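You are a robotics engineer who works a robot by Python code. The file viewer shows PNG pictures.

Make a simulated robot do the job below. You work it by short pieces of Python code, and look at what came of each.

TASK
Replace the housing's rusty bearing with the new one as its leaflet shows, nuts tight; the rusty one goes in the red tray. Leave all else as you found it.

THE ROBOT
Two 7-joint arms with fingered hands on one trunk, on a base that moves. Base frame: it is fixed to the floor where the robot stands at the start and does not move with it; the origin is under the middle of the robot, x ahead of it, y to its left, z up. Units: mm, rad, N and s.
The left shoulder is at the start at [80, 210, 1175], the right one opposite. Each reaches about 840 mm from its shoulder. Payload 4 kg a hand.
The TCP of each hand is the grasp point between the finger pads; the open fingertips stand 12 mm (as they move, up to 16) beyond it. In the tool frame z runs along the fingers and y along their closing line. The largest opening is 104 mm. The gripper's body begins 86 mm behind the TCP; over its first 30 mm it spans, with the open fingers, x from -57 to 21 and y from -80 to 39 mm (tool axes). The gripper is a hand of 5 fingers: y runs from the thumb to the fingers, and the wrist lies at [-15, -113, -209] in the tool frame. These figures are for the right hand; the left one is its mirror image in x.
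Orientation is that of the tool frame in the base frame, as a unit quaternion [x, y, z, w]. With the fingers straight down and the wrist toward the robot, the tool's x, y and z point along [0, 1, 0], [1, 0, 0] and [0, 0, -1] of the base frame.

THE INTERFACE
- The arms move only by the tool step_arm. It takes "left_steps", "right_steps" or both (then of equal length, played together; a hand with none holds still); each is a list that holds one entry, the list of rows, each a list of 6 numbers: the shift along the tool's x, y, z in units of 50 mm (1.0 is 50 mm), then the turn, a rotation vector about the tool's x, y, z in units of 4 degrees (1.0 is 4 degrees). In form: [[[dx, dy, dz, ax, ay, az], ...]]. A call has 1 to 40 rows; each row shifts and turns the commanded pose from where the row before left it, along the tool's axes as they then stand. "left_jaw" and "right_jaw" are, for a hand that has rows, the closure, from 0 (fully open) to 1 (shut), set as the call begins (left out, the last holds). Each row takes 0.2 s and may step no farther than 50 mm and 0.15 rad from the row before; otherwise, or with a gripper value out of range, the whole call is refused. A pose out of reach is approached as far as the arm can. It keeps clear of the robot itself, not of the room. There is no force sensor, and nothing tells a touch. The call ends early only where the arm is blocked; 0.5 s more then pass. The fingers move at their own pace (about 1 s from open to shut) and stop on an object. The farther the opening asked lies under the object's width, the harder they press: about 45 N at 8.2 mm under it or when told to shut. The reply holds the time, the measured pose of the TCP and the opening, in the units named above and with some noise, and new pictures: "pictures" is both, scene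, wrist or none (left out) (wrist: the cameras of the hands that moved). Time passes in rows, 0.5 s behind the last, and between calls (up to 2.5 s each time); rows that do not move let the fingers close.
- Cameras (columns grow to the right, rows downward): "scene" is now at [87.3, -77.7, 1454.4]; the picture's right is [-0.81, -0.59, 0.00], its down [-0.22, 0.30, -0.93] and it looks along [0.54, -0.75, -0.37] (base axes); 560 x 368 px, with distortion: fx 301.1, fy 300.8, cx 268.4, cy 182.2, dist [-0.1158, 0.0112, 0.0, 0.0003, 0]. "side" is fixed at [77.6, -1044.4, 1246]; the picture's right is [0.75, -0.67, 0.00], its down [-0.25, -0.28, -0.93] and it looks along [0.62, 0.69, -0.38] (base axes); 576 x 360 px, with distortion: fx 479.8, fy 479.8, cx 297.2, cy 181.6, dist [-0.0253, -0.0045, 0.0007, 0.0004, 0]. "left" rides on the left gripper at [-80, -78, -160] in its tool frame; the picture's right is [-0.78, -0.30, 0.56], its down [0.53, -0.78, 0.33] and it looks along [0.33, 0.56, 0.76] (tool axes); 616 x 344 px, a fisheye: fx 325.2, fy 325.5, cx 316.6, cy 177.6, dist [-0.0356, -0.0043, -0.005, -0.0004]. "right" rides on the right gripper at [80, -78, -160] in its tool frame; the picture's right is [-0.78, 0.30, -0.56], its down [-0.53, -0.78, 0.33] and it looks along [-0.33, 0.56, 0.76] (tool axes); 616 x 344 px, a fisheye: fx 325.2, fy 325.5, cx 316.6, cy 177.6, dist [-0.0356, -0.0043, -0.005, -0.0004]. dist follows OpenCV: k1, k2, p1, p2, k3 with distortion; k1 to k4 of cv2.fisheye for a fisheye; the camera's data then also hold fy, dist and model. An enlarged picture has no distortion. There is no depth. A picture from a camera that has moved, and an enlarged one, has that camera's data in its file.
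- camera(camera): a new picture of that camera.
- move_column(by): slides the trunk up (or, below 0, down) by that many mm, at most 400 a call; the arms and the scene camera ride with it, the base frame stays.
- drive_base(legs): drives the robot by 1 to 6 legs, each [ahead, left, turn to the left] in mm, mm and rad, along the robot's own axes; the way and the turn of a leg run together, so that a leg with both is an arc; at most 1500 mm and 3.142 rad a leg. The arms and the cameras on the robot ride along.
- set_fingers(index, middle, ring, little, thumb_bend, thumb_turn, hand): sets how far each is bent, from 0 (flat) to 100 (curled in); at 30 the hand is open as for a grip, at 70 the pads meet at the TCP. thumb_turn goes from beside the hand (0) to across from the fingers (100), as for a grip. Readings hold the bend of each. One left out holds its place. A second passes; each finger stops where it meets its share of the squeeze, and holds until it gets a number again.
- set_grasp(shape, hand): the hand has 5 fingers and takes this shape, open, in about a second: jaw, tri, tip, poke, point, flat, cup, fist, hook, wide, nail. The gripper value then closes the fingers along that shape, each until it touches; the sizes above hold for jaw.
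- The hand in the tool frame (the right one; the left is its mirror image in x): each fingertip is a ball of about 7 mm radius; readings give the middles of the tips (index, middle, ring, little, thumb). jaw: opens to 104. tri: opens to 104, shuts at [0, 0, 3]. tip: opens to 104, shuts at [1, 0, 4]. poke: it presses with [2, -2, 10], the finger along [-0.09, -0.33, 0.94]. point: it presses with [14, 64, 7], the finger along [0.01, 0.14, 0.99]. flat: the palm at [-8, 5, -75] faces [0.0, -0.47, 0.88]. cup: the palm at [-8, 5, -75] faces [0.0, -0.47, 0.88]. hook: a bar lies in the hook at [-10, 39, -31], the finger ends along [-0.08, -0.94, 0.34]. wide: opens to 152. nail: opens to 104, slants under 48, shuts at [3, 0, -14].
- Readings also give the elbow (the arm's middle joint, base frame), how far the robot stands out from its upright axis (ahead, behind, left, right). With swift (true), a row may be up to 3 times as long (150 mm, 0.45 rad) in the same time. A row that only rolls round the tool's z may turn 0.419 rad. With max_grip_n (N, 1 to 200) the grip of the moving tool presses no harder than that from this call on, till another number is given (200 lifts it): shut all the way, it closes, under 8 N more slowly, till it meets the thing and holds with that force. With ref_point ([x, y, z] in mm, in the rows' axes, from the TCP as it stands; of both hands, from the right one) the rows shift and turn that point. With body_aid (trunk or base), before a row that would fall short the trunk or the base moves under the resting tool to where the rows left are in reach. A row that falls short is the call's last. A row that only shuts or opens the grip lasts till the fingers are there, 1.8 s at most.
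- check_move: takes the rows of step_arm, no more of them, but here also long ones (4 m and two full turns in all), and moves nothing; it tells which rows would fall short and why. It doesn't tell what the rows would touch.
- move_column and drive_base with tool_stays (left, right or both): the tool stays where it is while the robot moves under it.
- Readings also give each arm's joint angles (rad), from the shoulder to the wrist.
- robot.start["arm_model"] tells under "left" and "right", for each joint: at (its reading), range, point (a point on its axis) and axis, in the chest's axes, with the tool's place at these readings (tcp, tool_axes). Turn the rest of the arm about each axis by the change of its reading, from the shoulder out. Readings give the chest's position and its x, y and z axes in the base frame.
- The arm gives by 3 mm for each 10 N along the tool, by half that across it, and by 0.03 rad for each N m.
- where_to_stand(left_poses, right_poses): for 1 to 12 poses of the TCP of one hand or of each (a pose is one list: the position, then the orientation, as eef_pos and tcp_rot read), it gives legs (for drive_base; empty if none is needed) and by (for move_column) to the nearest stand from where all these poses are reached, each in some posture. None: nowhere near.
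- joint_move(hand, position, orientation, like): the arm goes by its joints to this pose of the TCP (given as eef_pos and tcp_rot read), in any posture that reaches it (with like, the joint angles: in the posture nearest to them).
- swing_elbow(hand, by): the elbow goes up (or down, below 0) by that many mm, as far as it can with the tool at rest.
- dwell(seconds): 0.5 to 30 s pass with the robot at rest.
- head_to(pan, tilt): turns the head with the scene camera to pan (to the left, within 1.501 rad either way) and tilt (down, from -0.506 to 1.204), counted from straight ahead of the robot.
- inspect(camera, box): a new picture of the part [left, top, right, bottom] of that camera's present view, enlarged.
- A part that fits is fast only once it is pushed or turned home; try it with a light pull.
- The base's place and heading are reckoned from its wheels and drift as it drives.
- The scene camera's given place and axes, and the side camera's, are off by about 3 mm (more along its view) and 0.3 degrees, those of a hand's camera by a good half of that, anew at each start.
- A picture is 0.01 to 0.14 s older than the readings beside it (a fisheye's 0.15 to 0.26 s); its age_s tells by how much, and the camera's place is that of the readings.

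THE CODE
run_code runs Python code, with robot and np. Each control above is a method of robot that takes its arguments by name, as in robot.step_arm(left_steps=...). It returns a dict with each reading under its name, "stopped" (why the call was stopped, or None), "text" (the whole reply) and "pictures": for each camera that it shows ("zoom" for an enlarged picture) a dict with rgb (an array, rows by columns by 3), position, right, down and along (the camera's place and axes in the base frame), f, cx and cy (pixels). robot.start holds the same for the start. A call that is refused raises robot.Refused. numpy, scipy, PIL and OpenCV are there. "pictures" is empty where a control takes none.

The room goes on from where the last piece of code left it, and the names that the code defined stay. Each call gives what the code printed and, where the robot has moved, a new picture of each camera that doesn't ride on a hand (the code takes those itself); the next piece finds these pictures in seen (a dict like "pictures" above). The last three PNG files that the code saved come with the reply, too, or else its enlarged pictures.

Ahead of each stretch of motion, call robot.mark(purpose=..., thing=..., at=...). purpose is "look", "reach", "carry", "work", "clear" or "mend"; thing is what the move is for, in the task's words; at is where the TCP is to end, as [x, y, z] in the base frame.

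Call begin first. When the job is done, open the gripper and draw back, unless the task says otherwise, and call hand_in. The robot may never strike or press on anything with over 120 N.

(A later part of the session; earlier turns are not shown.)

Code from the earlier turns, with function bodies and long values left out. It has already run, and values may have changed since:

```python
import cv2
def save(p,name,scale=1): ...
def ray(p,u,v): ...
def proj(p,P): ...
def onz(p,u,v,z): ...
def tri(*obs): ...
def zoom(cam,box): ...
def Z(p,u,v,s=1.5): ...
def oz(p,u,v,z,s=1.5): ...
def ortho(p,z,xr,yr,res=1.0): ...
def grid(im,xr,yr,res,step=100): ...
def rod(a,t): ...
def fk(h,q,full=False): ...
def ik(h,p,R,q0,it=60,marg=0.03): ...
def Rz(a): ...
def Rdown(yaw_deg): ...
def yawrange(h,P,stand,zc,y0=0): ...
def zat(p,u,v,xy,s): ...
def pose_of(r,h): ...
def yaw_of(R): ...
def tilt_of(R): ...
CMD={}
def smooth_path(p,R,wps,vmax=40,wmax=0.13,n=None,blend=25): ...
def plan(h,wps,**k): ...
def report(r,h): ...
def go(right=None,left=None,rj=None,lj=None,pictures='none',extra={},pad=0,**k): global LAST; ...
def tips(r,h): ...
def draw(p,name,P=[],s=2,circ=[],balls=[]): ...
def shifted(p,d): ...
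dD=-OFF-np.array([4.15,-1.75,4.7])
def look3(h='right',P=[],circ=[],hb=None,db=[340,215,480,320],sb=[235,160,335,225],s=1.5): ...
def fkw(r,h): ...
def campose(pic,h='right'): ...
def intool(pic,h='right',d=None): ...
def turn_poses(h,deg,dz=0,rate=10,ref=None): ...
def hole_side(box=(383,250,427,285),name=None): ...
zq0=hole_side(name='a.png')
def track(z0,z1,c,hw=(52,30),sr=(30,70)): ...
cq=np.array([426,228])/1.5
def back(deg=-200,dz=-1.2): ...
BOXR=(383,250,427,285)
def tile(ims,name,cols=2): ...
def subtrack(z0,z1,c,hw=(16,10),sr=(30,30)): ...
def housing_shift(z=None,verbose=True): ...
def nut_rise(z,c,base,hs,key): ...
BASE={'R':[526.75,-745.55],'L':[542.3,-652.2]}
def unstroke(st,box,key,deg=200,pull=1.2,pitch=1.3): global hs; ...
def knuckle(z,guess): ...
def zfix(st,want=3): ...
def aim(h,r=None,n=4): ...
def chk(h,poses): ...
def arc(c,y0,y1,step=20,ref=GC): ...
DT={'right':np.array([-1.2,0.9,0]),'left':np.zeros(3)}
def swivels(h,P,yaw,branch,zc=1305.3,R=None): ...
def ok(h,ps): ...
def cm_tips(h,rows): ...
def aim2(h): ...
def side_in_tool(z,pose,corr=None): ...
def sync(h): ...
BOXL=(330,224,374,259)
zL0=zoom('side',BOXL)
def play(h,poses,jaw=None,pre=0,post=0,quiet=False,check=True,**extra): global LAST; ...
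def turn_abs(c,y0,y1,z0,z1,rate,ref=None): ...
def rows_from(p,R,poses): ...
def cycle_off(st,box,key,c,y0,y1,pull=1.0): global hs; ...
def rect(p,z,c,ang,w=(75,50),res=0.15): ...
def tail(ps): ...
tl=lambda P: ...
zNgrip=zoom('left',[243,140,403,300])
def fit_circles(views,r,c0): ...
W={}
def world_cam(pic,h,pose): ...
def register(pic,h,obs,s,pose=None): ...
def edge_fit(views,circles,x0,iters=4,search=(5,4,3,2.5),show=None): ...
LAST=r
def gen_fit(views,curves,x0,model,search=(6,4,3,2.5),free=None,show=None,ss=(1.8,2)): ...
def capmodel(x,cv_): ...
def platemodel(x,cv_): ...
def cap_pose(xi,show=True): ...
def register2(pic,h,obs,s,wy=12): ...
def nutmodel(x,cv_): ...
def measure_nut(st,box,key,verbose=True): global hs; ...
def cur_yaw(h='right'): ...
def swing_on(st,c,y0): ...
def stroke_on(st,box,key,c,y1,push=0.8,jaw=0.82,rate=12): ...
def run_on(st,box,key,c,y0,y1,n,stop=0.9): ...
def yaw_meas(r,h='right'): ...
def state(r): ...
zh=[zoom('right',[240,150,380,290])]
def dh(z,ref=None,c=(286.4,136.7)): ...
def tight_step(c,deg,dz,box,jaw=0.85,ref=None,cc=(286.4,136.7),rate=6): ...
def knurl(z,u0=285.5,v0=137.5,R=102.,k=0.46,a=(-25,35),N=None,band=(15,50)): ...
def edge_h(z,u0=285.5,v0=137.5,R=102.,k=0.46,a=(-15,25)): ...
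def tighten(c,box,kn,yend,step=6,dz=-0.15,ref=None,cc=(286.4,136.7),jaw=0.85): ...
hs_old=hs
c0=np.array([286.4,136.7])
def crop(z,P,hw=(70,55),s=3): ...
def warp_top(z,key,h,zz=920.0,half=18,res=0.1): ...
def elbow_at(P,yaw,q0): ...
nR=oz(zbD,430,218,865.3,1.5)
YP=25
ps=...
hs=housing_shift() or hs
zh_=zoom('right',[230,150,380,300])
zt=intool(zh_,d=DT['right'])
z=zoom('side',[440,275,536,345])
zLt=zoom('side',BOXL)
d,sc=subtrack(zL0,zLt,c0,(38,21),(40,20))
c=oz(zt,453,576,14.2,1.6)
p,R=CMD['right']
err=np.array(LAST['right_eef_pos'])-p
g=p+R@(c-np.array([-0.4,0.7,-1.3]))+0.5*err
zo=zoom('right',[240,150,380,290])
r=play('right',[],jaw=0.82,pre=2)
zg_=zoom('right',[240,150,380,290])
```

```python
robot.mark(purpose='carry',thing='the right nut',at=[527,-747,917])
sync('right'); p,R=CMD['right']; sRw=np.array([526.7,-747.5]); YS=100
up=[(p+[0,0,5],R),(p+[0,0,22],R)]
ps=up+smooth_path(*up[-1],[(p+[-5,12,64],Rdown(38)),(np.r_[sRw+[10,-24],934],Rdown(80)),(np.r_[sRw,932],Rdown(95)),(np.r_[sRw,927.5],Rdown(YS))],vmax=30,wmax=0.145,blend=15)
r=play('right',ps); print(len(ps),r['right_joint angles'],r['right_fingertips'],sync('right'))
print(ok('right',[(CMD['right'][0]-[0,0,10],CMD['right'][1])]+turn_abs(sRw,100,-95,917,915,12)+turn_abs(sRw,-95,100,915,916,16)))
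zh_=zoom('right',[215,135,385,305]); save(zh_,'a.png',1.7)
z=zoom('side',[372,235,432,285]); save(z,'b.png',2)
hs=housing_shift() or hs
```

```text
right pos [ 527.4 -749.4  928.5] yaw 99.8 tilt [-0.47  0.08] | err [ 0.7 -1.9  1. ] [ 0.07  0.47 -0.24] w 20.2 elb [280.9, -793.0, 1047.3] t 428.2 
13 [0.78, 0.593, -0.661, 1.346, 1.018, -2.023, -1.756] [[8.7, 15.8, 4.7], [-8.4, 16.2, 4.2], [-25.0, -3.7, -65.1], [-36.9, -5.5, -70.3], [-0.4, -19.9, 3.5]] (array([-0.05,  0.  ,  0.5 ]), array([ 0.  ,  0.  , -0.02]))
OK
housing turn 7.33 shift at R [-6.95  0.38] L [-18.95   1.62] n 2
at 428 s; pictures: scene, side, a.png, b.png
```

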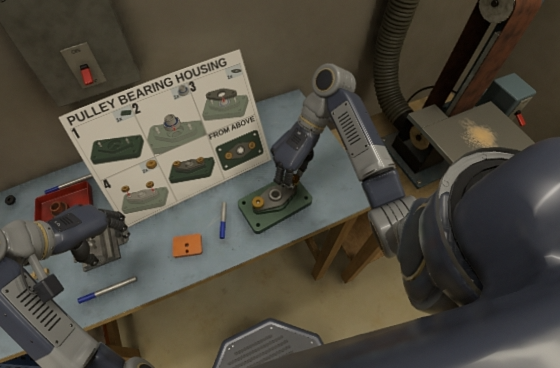

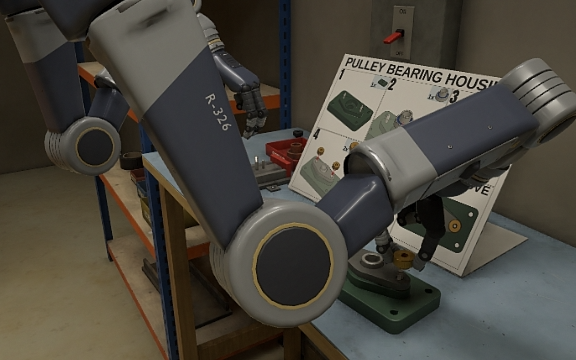

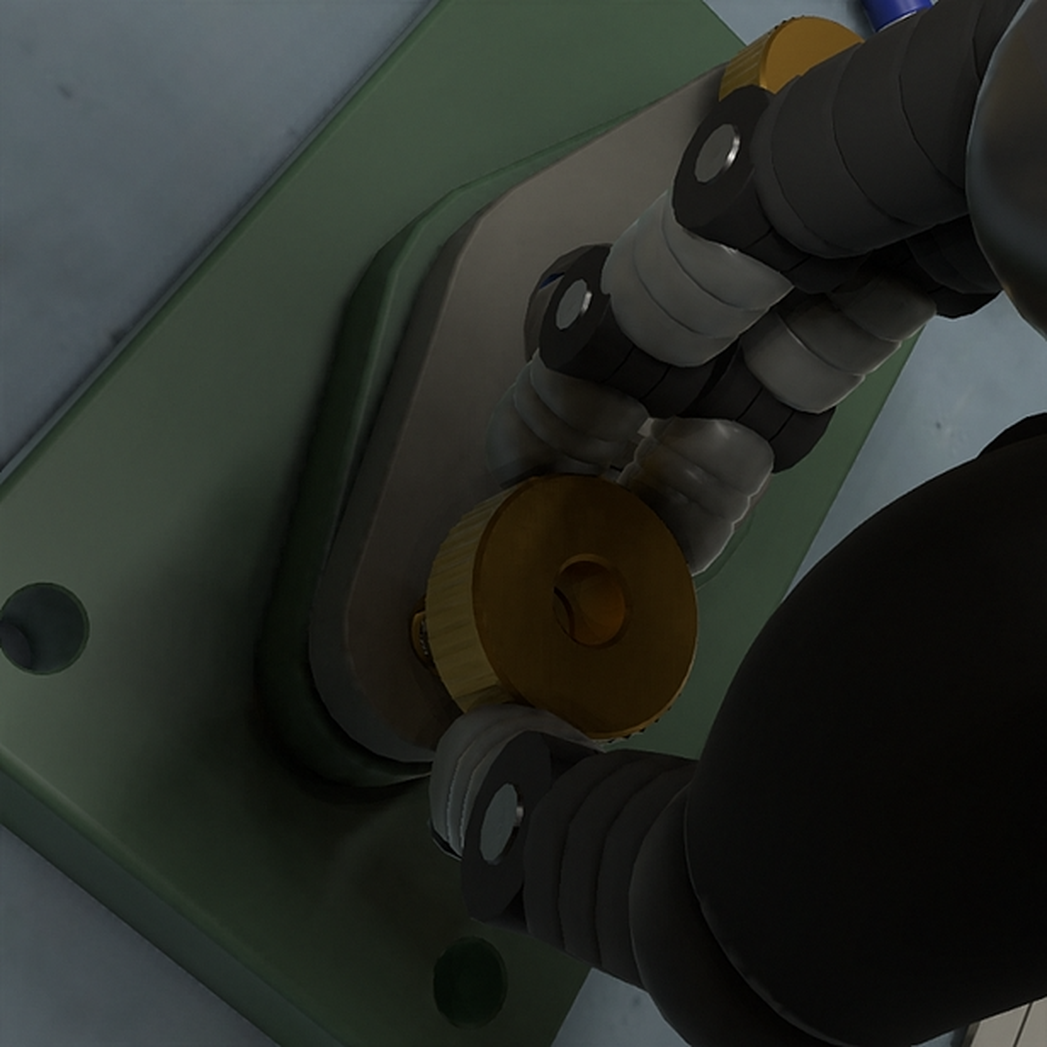

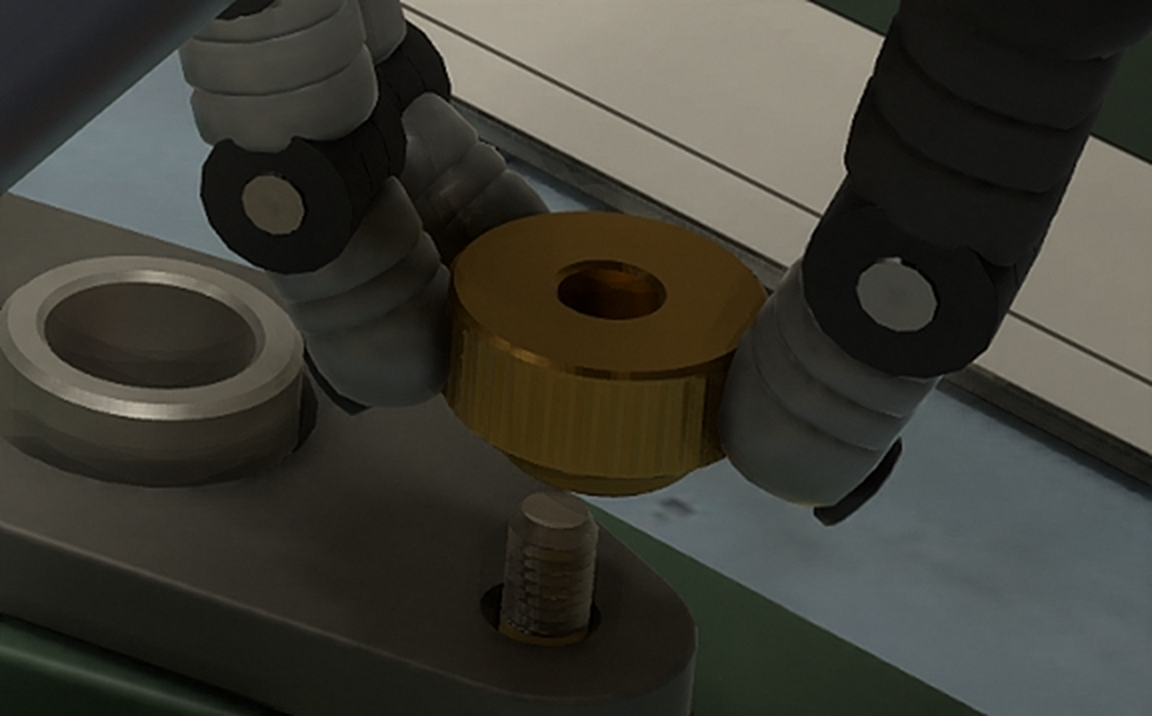

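```python
print(W)
def move_pt(P,h0,h1):
    # carry a housing point (robot frame) from housing pose h0 to h1
    a0=np.array([526.6,-745.3])+h0['R']+dD[:2]; a1=np.array([526.6,-745.3])+h1['R']+dD[:2]
    return np.r_[Rz(np.radians(h1['th']-h0['th']))[:2,:2]@(np.array(P[:2])-a0)+a1,P[2]]
W0=dict(W); W2={k:move_pt(v,hs_old,hs) for k,v in W0.items()}
zD=shifted(z,dD); sR=oz(zD,554,510,907.5,2); print('stud',sR,W2['studR'])
zq=shifted(zoom('side',[370,275,450,335]),dD); draw(zq,'c.png',[W2['hNR'],W2['hFR']],s=1.5,circ=[(W2['hNR'],5),(W2['hFR'],5)])
cam,pp=register2(zh_,'right',[(W2['hNR'],(43,628)),(W2['hFR'],(470,982))],1.7)
N,e=tri(Z(cam,592,602,1.7),Z(zD,612,289,2)); print('nut top',N,e,N-sR)
draw(cam,'a.png',[sR,sR-[0,0,11]],s=1.7,circ=[(N,13.6),(N-[0,0,10],13.6),(sR-[0,0,11],4.9),(W2['hNR'],5),(W2['hFR'],5)])
draw(zD,'b.png',[sR],s=2,circ=[(N,13.6),(N-[0,0,10],13.6),(N-[0,0,15.5],8.7),(sR,3)]);
```

```text
{'studL': array([ 538.01, -653.67,  907.5 ]), 'studR': array([ 528.53, -748.47,  907.5 ]), 'hFL': array([ 575.17, -635.15,  872.8 ]), 'hFR': array([ 561.19, -773.7 ,  872.8 ]), 'hNL': array([ 505.8 , -628.08,  872.8 ]), 'hNR': array([ 491.95, -766.41,  872.8 ]), 'hFR2': array([ 561.05, -773.34,  872.8 ]), 'collar': array([ 533.6 , -700.75,  903.5 ])}
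stud [ 526.5  -747.86  907.5 ] [ 526.6  -747.52  907.5 ]
reg [-1.17 -1.97  0.89] -0.27 res [ 1.8 -2.2 -1.9  2.4]
nut top [ 525.81 -751.72  932.34] [0.4, 0.4] [-0.69 -3.86 24.84]
at 428 s; pictures: c.png, a.png, b.png
```

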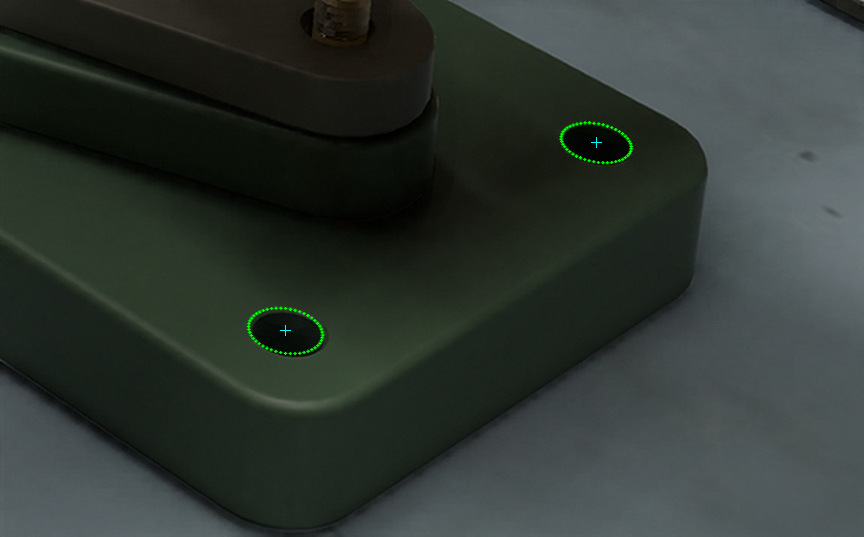

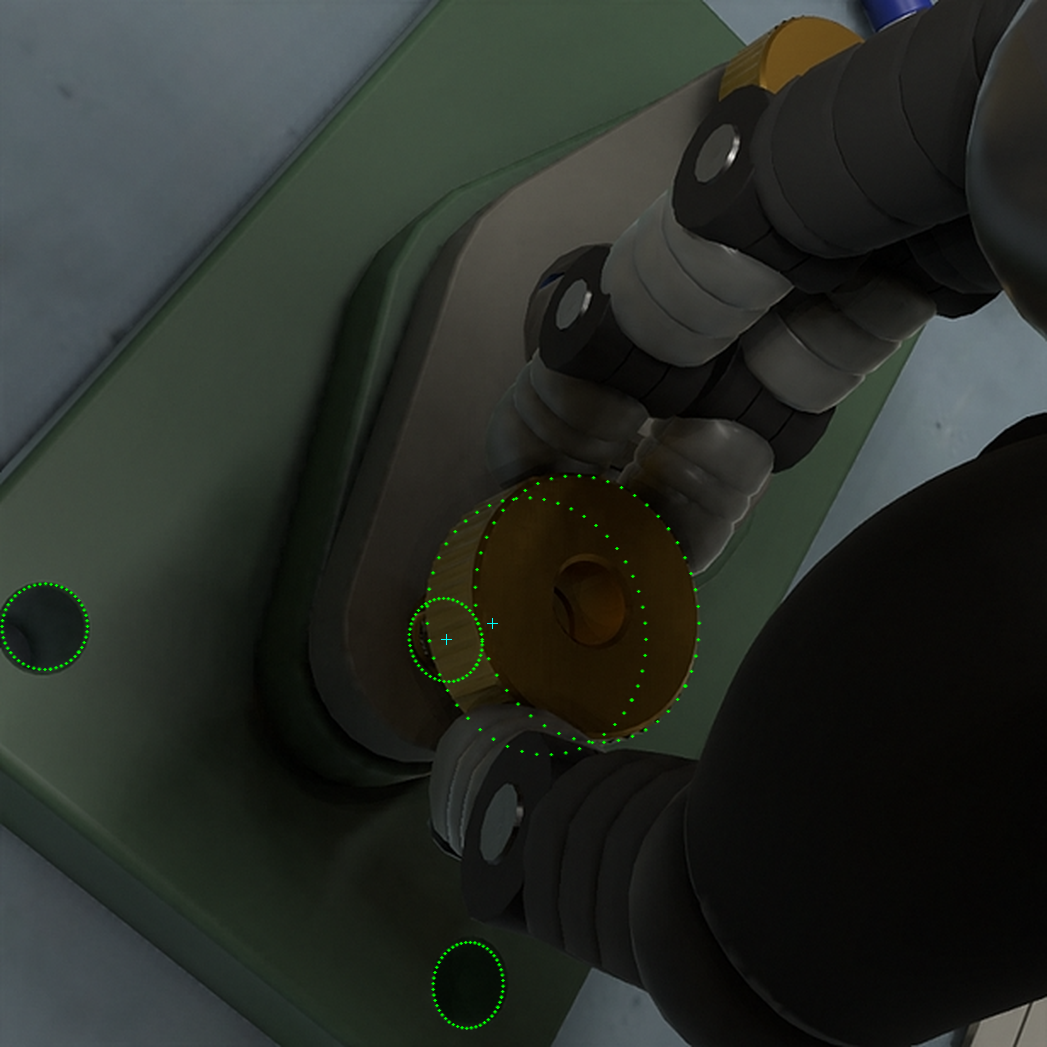

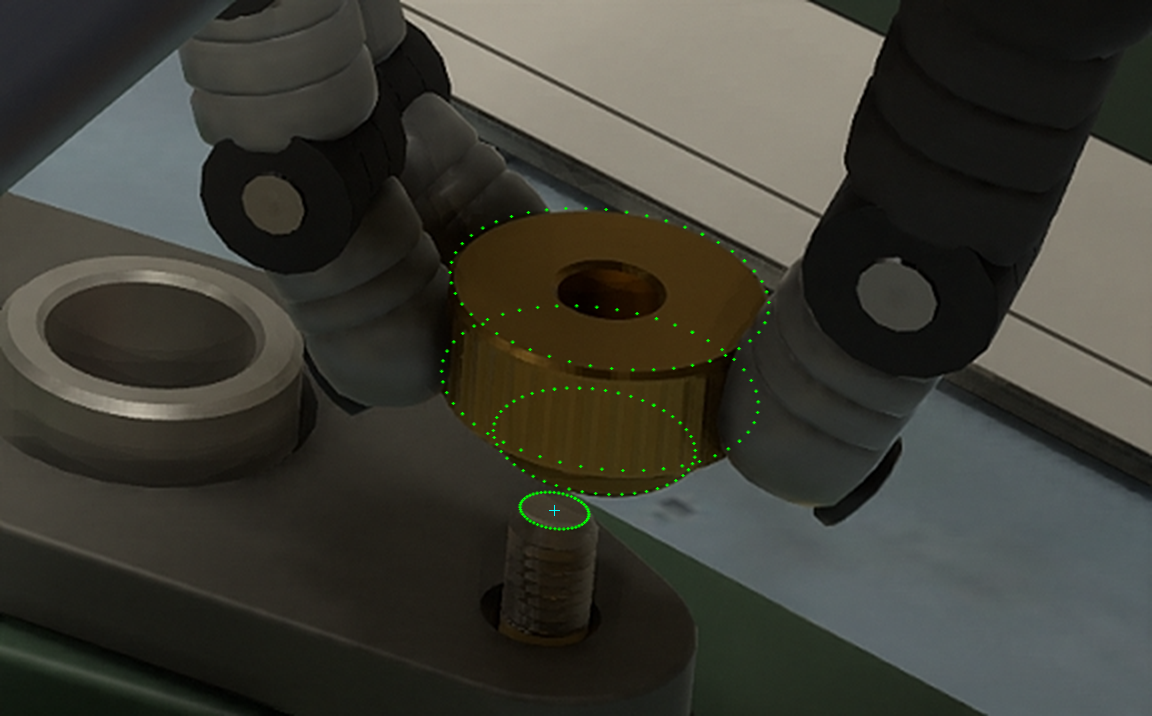

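```python
p,R=CMD['right']; q=p+[-0.7,2.4,0]
r=play('right',[(q+[0,0,-2.0],R),(q+[0,0,-4.8],R)])
z=zoom('side',[372,235,432,285]); zD=shifted(z,dD)
zh_=zoom('right',[215,135,385,305]); save(zh_,'a.png',1.7)
draw(zD,'b.png',[sR+[0,0,dz] for dz in (0,5,10,15,18,20)],s=2,circ=[(sR+[0,0,17.7],13.6),(sR+[0,0,7.7],13.6),(sR+[0,0,2.2],8.7),(sR,3)]);
```

```text
right pos [ 524.7 -746.5  922.4] yaw 99.6 tilt [-0.47  0.08] | err [-1.25 -1.4  -0.8 ] [ 0.07  0.47 -0.34] w 19.7 elb [275.2, -799.9, 1049.6] t 429.1
at 429 s; pictures: scene, side, a.png, b.png
```

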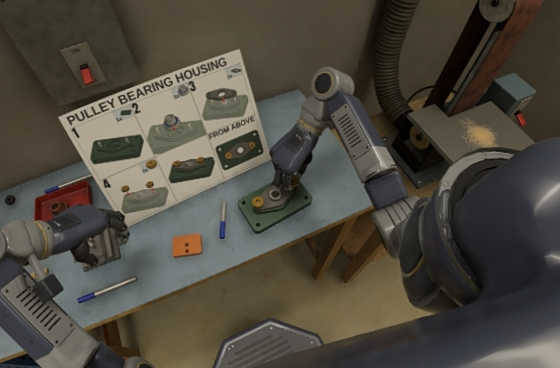

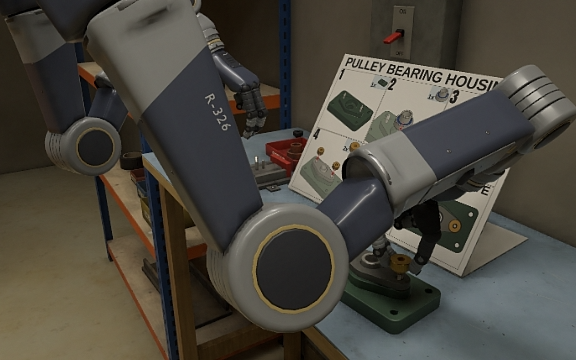

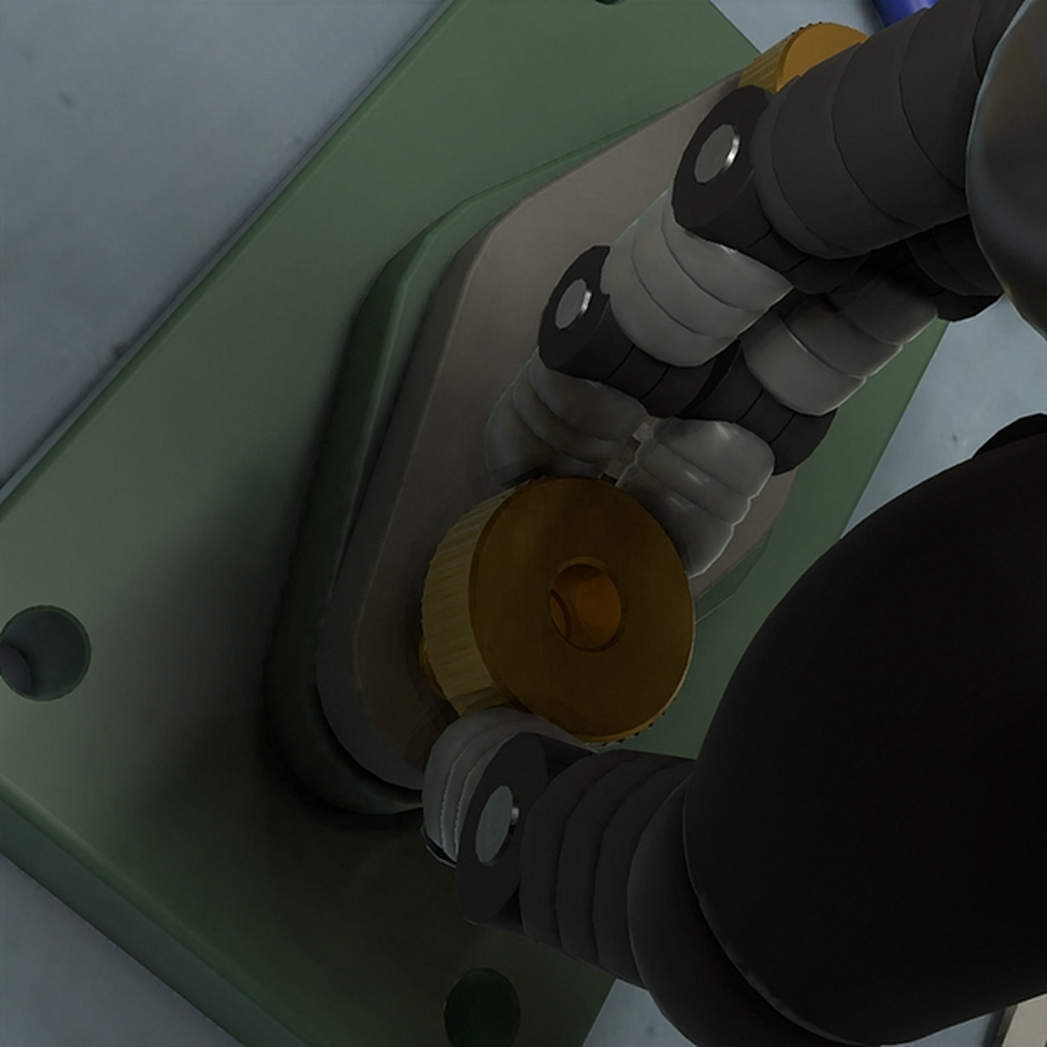

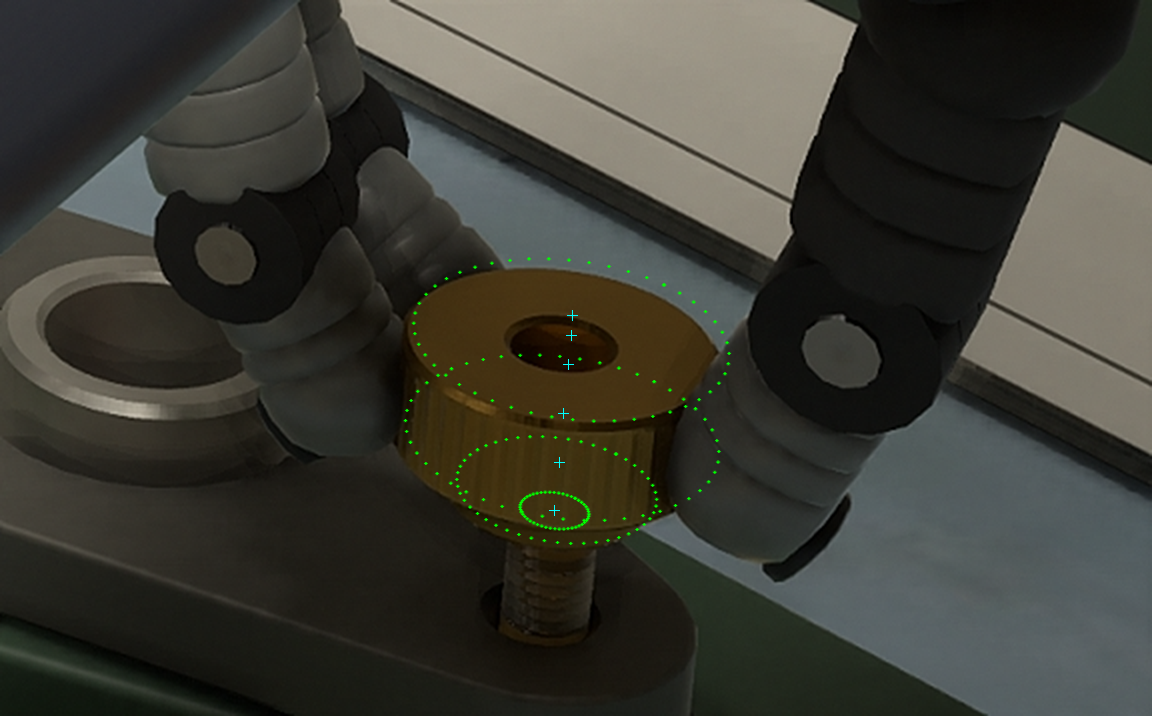

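```python
cam,pp=register2(zh_,'right',[(W2['hNR'],(43,653)),(W2['hFR'],(482,1012))],1.7)
N,e=tri(Z(cam,588,605,1.7),Z(zD,561,344,2)); print('nut top',N,e,N-sR)
for zz in (923.6,924.6,925.6): print(zz,oz(zD,561,344,zz,2)-sR,oz(cam,588,605,zz,1.7)-sR)
```

```text
reg [-1.53 -0.75  1.04] -0.37 res [ 2.4 -2.9 -2.5  3.1]
nut top [ 525.75 -747.04  924.72] [0.4, 0.4] [-0.75  0.82 17.22]
923.6 [ 0.77  1.42 16.1 ] [-0.37  1.84 16.1 ]
924.6 [-0.63  0.47 17.1 ] [-0.78  1.28 17.1 ]
925.6 [-2.03 -0.48 18.1 ] [-1.19  0.73 18.1 ]
at 429 s; pictures: none, as the robot has not moved
```

```python
p,R=CMD['right']; q=p+[0.7,-0.8,0]
r=play('right',[(q+[0,0,-dz],R) for dz in (1.0,2.8,4.6,6.2)])
zR=zoom('side',BOXR); save(zR,'b.png',1.5); save(zoom('right',[240,150,380,290]),'a.png',1.2)
hs=housing_shift() or hs
print(r['right_fingertips'],sync('right'),CMD['right'][0])
d,sc=subtrack(zq0,zR,cq,(45,24),(70,90)); cc=np.array(cq)+d; print(cc,sc,nut_rise(zR,cc,BASE['R'],hs,'R'))
```

```text
right pos [ 525.8 -746.2  917.8] yaw 100.0 tilt [-0.12  0.1 ] | err [-0.85 -0.3   0.8 ] [0.1  0.12 0.01] w 18.9 elb [269.4, -819.2, 1056.2] t 430.4 
housing turn 7.35 shift at R [-6.94  0.39] L [-18.98   1.63] n 2
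[[8.7, 15.8, 4.7], [-8.3, 15.6, 4.2], [-24.8, -5.5, -64.0], [-36.9, -5.5, -70.3], [-0.4, -19.9, 3.5]] (array([-0.05, -0.05,  0.  ]), array([ 0.01, -0.  , -0.  ])) [ 526.6  -745.95  917.  ]
[251.02 132.42] 0.7975922226905823 (np.float64(5.74671561112018), array(-0.17))
at 430 s; pictures: scene, side, b.png, a.png
```

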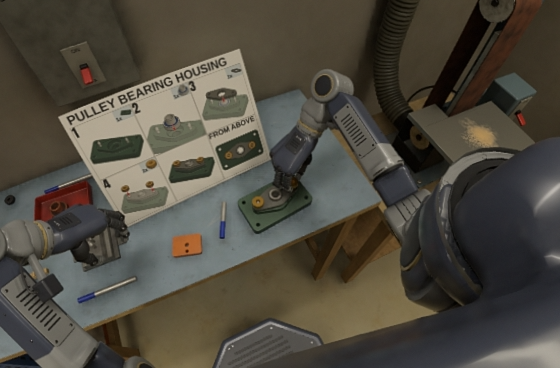

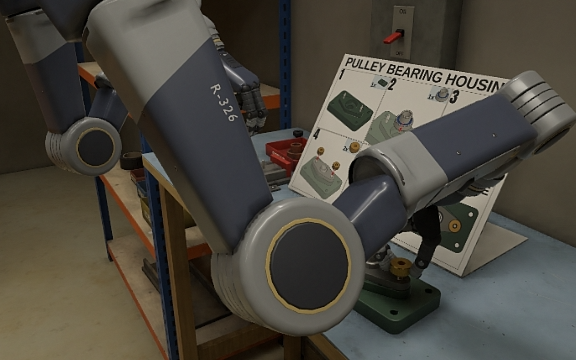

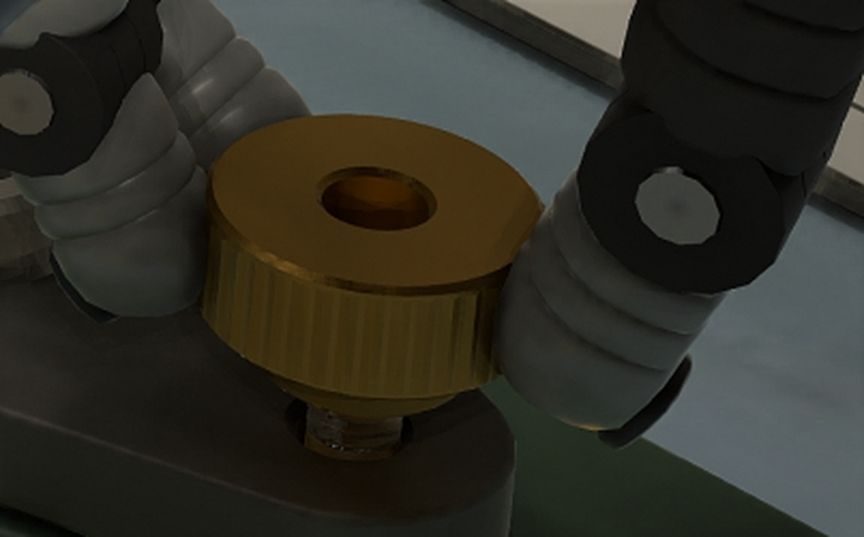

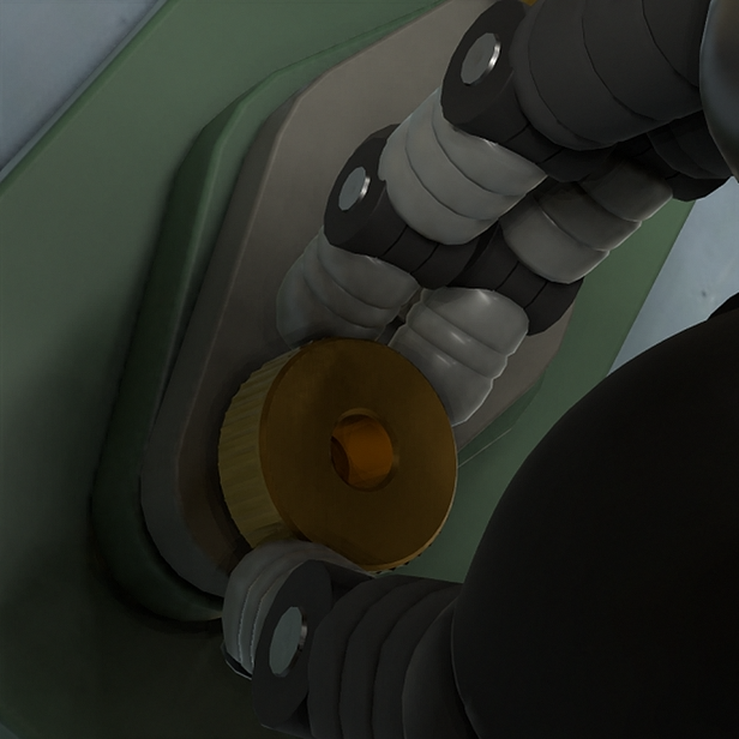

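```python
robot.mark(purpose='work',thing='the right nut',at=[527,-747,911])
stR=dict(z=zR,c=cc,turn=0,rise=6.16)
cR=np.array([526.6,-746.6]); zz=CMD['right'][0][2]
fw=turn_abs(cR,100,-95,zz-0.8,zz-1.9,12,ref=np.array([0,0.3,0]))
r=play('right',fw); stR['turn']=195; print(r['right_joint angles'],r['right_fingertips'],sync('right'))
measure_nut(stR,BOXR,'R'); ha=zoom('right',[240,150,380,290])
save(stR['z'],'a.png',1.5); save(ha,'b.png',1.2)
```

```text
right pos [ 526.3 -746.4  916.3] yaw -95.3 tilt [ 0.22 -0.13] | err [-0.33 -0.1   1.2 ] [-0.12 -0.22 -0.27] w 19.1 elb [246.7, -691.2, 1010.5] t 434.9 
[0.213, 0.257, -0.539, 1.679, -0.552, -2.012, 1.616] [[8.9, 16.8, 3.5], [-8.6, 16.6, 4.6], [-24.8, -4.0, -65.3], [-36.9, -5.5, -70.3], [0.5, -19.3, 3.5]] (array([-0.13,  0.15, -0.1 ]), array([-0.01, -0.  ,  0.01]))
turn 195 d -0.59 rise 5.57 lat -0.13 score 0.97 c [250.25 136.86] housing 7.23 [-7.02  0.34]
at 435 s; pictures: scene, side, a.png, b.png
```

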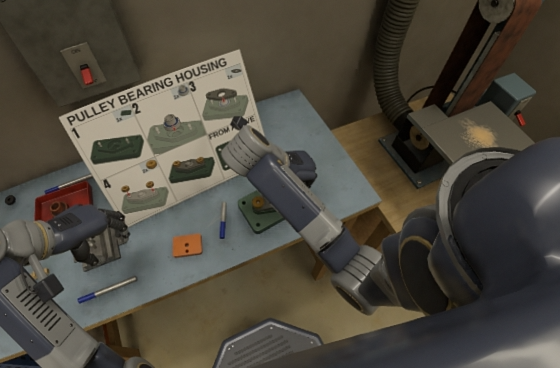

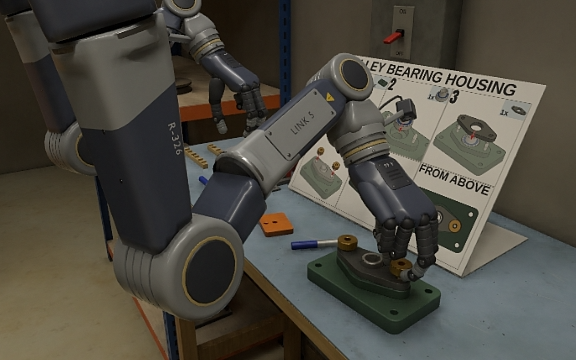

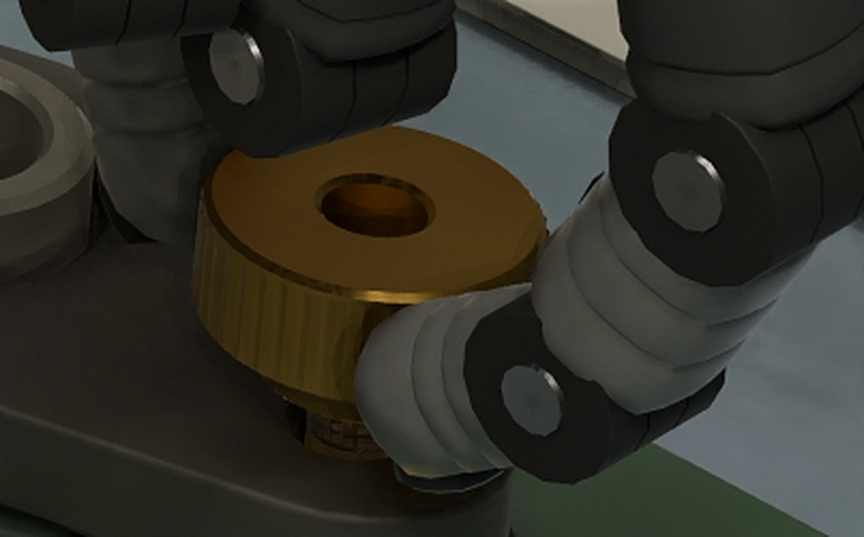

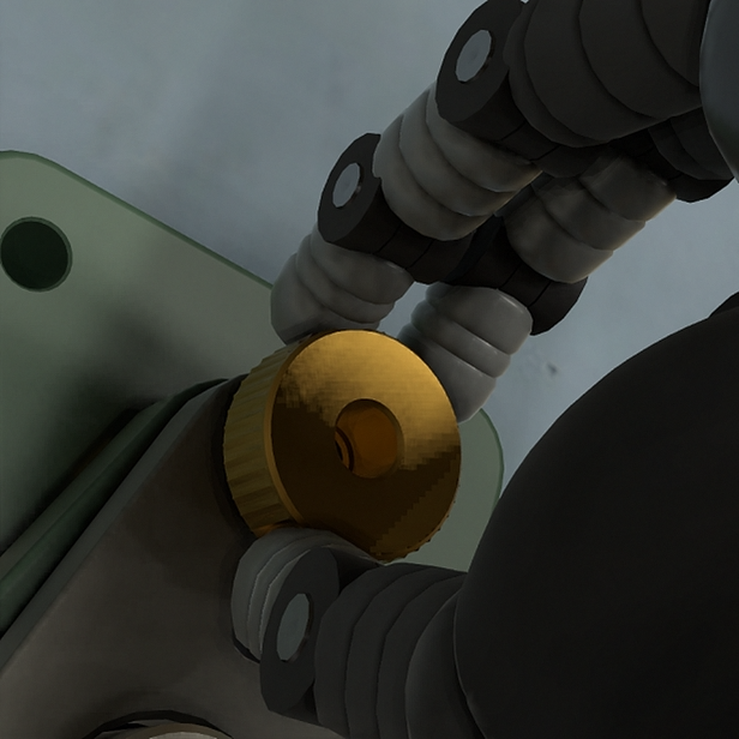

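```python
zLt=zoom('side',BOXL); d,sc=subtrack(zL0,zLt,c0,(38,21),(60,24)); print('left nut',d,sc,nut_rise(zLt,c0+d,BASE['L'],hs,'L'),hs['n'])
Z0=910.5
run_on(stR,BOXR,'R',cR,100,-95,3)
save(stR['z'],'t.png',1); save(stR['open'],'t2.png',1)
```

```text
left nut [-43.54  15.05] 0.7238298058509827 (np.float64(-0.20728678222997132), array(-0.36)) 3
swung: q [0.74, 0.559, -0.599, 1.325, 0.951, -2.016, -1.81] elb 1040.8 err [ 0.53 -2.02 -2.1 ]
turn 390.0 d -0.63 rise 4.94 lat -0.11 score 0.98 c [249.65 141.27] housing 7.23 [-7.02  0.34]
   w 18.2 err [ 2.61 -0.8  -0.03] sync [-0.09 -0.4  -0.73] q [0.23, 0.264, -0.557, 1.672, -0.538, -2.014, 1.618] elb 1011.4
swung: q [0.747, 0.557, -0.613, 1.333, 0.96, -2.016, -1.801] elb 1040.4 err [-0.67  0.28  0.53]
turn 585.0 d -0.60 rise 4.34 lat -0.10 score 0.98 c [249.13 145.48] housing 7.23 [-7.02  0.34]
   w 19.4 err [ 1.41 -0.4   0.71] sync [-0.04 -0.4   0.91] q [0.244, 0.257, -0.571, 1.681, -0.541, -2.007, 1.625] elb 1011.2
swung: q [0.737, 0.557, -0.6, 1.325, 0.951, -2.016, -1.81] elb 1042.1 err [ 1.23 -0.42 -0.57]
turn 780.0 d -0.68 rise 3.66 lat -0.11 score 0.98 c [248.88 150.25] housing 7.23 [-7.01  0.33]
   w 21.9 err [-1.19  0.   -0.09] sync [-0.19 -0.3  -0.49] q [0.248, 0.26, -0.583, 1.674, -0.538, -2.016, 1.627] elb 1009.4
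at 463 s; pictures: scene, side, t.png, t2.png
```

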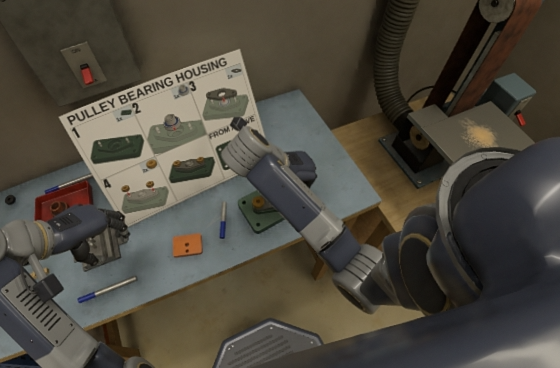

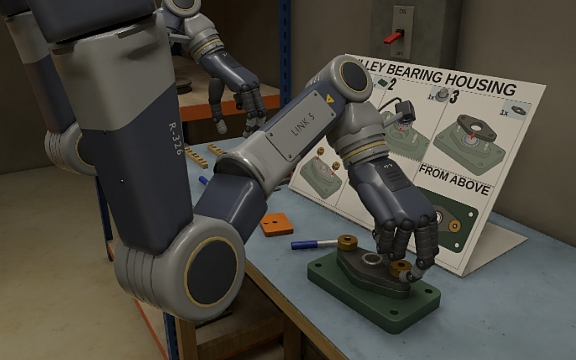

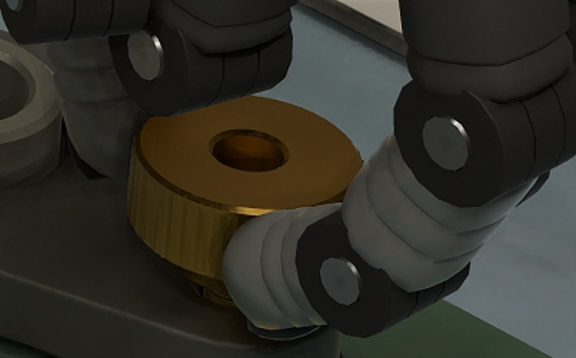

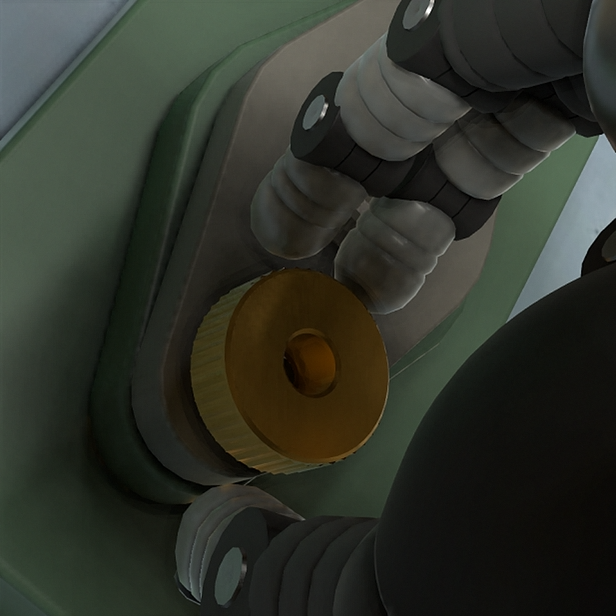

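```python
Z0=910.7
run_on(stR,BOXR,'R',cR,100,-95,4)
save(stR['z'],'t.png',1); save(stR['open'],'t2.png',1)
```

```text
swung: q [0.745, 0.557, -0.609, 1.328, 0.955, -2.016, -1.808] elb 1040.0 err [ 0.83 -1.72  1.11]
turn 975.0 d -0.66 rise 2.99 lat -0.11 score 0.97 c [248.42 154.92] housing 7.23 [-7.02  0.33]
   w 19.6 err [ 1.81 -0.8   0.89] sync [-0.09 -0.4  -0.01] q [0.25, 0.264, -0.588, 1.669, -0.538, -2.014, 1.632] elb 1009.0
swung: q [0.738, 0.555, -0.597, 1.325, 0.949, -2.018, -1.81] elb 1039.9 err [ 1.53 -0.92  1.78]
turn 1170.0 d -0.67 rise 2.32 lat -0.13 score 0.98 c [248.13 159.63] housing 7.23 [-7.02  0.33]
   w 21.6 err [ 0.61 -0.3   0.45] sync [-0.14 -0.3  -0.35] q [0.22, 0.258, -0.553, 1.67, -0.548, -2.014, 1.623] elb 1007.4
swung: q [0.733, 0.55, -0.585, 1.326, 0.941, -2.019, -1.817] elb 1042.1 err [-0.77 -1.22 -0.05]
turn 1365.0 d -0.63 rise 1.69 lat -0.10 score 0.98 c [247.44 164.  ] housing 7.23 [-7.02  0.33]
   w 20.8 err [-0.19  1.1  -0.37] sync [-0.14  0.    0.33] q [0.26, 0.258, -0.599, 1.677, -0.532, -2.014, 1.639] elb 1010.2
swung: q [0.735, 0.546, -0.588, 1.326, 0.937, -2.014, -1.817] elb 1036.8 err [ 0.03  0.78 -0.82]
turn 1560.0 d -0.67 rise 1.02 lat -0.12 score 0.97 c [247.19 168.71] housing 7.23 [-7.02  0.33]
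   w 20.8 err [ 2.81  0.7  -0.05] sync [-0.04 -0.4  -0.05] q [0.298, 0.274, -0.653, 1.663, -0.513, -2.023, 1.656] elb 1009.7
at 501 s; pictures: scene, side, t.png, t2.png
```

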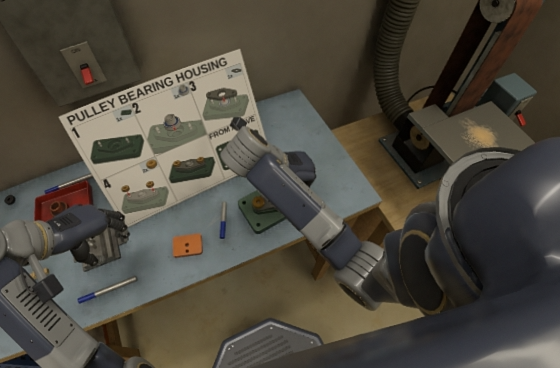

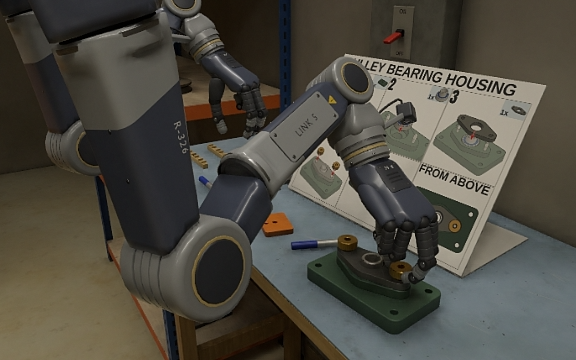

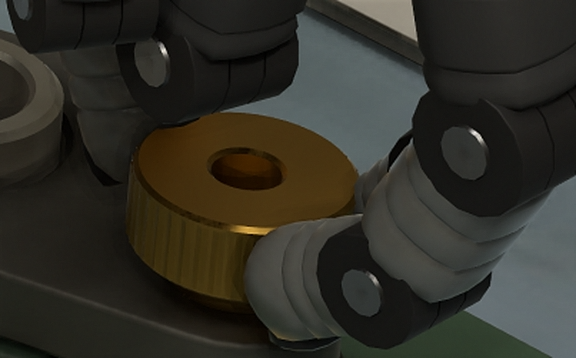

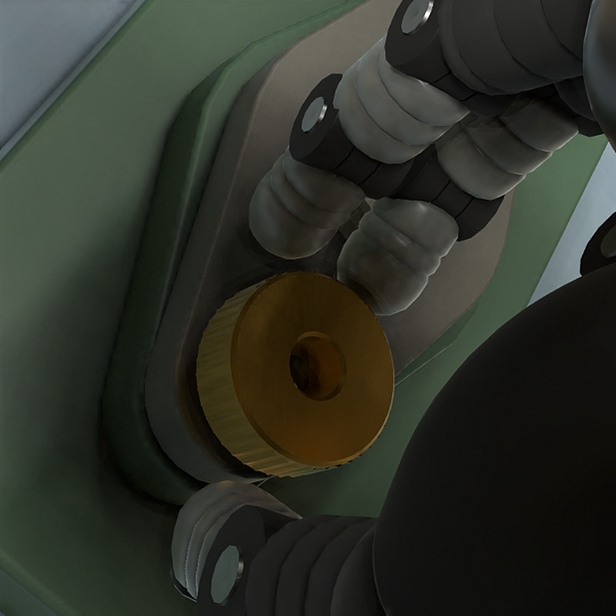

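```python
run_on(stR,BOXR,'R',cR,100,-95,1)
r=swing_on(stR,cR,80)
def nut_in_hand(zh_,show=None):
    im=zh_['rgb'].astype(np.float32); m=((im[...,0]>1.18*im[...,1])&(im[...,2]<0.5*im[...,0])&(im[...,0]>25)).astype(np.uint8)
    m[:230]=0; m[510:]=0; m[:,:150]=0; m[:,440:]=0
    m=cv2.morphologyEx(m,cv2.MORPH_OPEN,np.ones((5,5),np.uint8)); n,lab,st_,_=cv2.connectedComponentsWithStats(m); m=(lab==1+np.argmax(st_[1:,4]))
    band=m[350:400]; xs=np.where(band.any(0))[0]; return xs.min(),xs.max(),(xs.min()+xs.max())/2
print(nut_in_hand(stR['open']),[nut_in_hand(z_) for z_ in zh])
save(stR['open'],'t2.png',1)
```

```text
swung: q [0.724, 0.546, -0.574, 1.321, 0.929, -2.018, -1.824] elb 1039.9 err [ 0.53 -0.72 -0.45]
turn 1755.0 d -0.66 rise 0.36 lat -0.15 score 0.98 c [247.05 173.36] housing 7.22 [-7.02  0.33]
   w 20.5 err [ 1.11  2.   -0.57] sync [-0.09  0.05 -0.37] q [0.293, 0.269, -0.642, 1.665, -0.513, -2.021, 1.653] elb 1012.8
swung: q [0.639, 0.405, -0.309, 1.461, 0.801, -1.96, -1.627] elb 1019.8 err [ 0.37 -0.32  1.11]
(np.int64(220), np.int64(383), np.float64(301.5)) [(np.int64(214), np.int64(384), np.float64(299.0)), (np.int64(216), np.int64(383), np.float64(299.5)), (np.int64(208), np.int64(383), np.float64(295.5)), (np.int64(216), np.int64(382), np.float64(299.0)), (np.int64(222), np.int64(397), np.float64(309.5)), (np.int64(230), np.int64(395), np.float64(312.5)), (np.int64(229), np.int64(395), np.float64(312.0)), (np.int64(211), np.int64(394), np.float64(302.5)), (np.int64(230), np.int64(394), np.float64(312.0)), (np.int64(233), np.int64(397), np.float64(315.0)), (np.int64(324), np.int64(403), np.float64(363.5))]
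at 514 s; pictures: scene, side, t2.png
```

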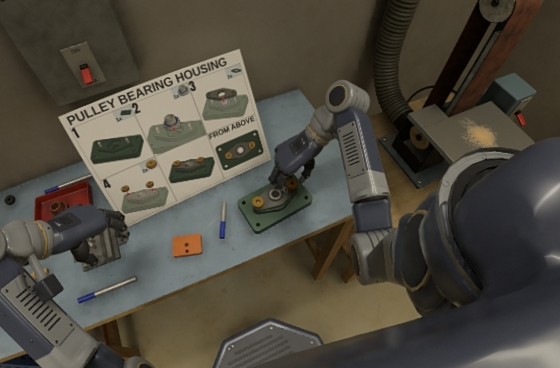

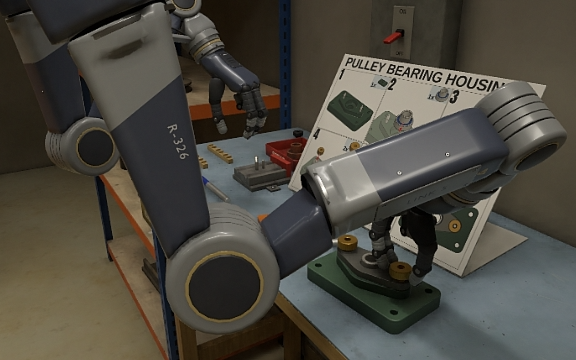

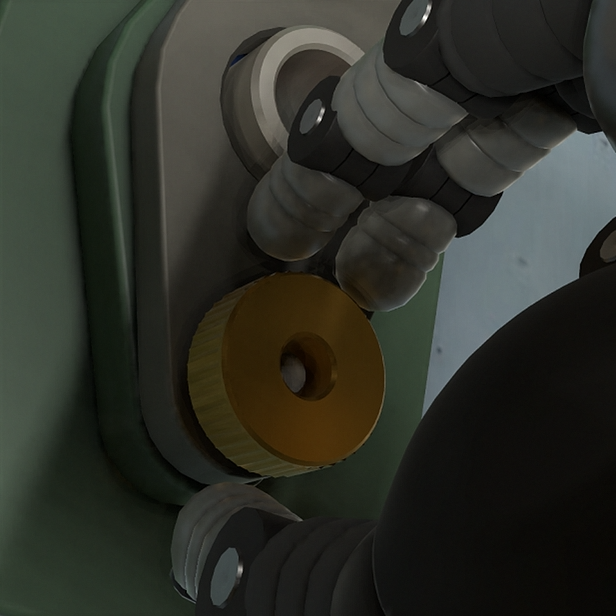

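```python
zg=CMD['right'][0][2]
r=play('right',turn_abs(cR,80,-12,zg,zg-2.3,9),jaw=0.84,pre=2,quiet=True); stR['turn']+=92
state(r); measure_nut(stR,BOXR,'R')
zs=[stR['z']]; zh=[zoom('right',[240,150,380,290])]; print(nut_in_hand(zh[-1]))
save(zs[-1],'t.png',1.5); save(zh[-1],'t2.png',1)
```

```text
w 18.9 err [1.28 0.89 1.21] rot [-0.2  -0.31 -0.18] tips [[8.9, 14.3, 4.3], [-9.6, 17.1, 4.0], [0.5, -18.2, 3.6]]
turn 1847.0 d -0.59 rise -0.23 lat 0.00 score 0.53 c [245.25 177.28] housing 7.21 [-7.03  0.34]
(np.int64(188), np.int64(384), np.float64(286.0))
at 518 s; pictures: scene, side, t.png, t2.png
```

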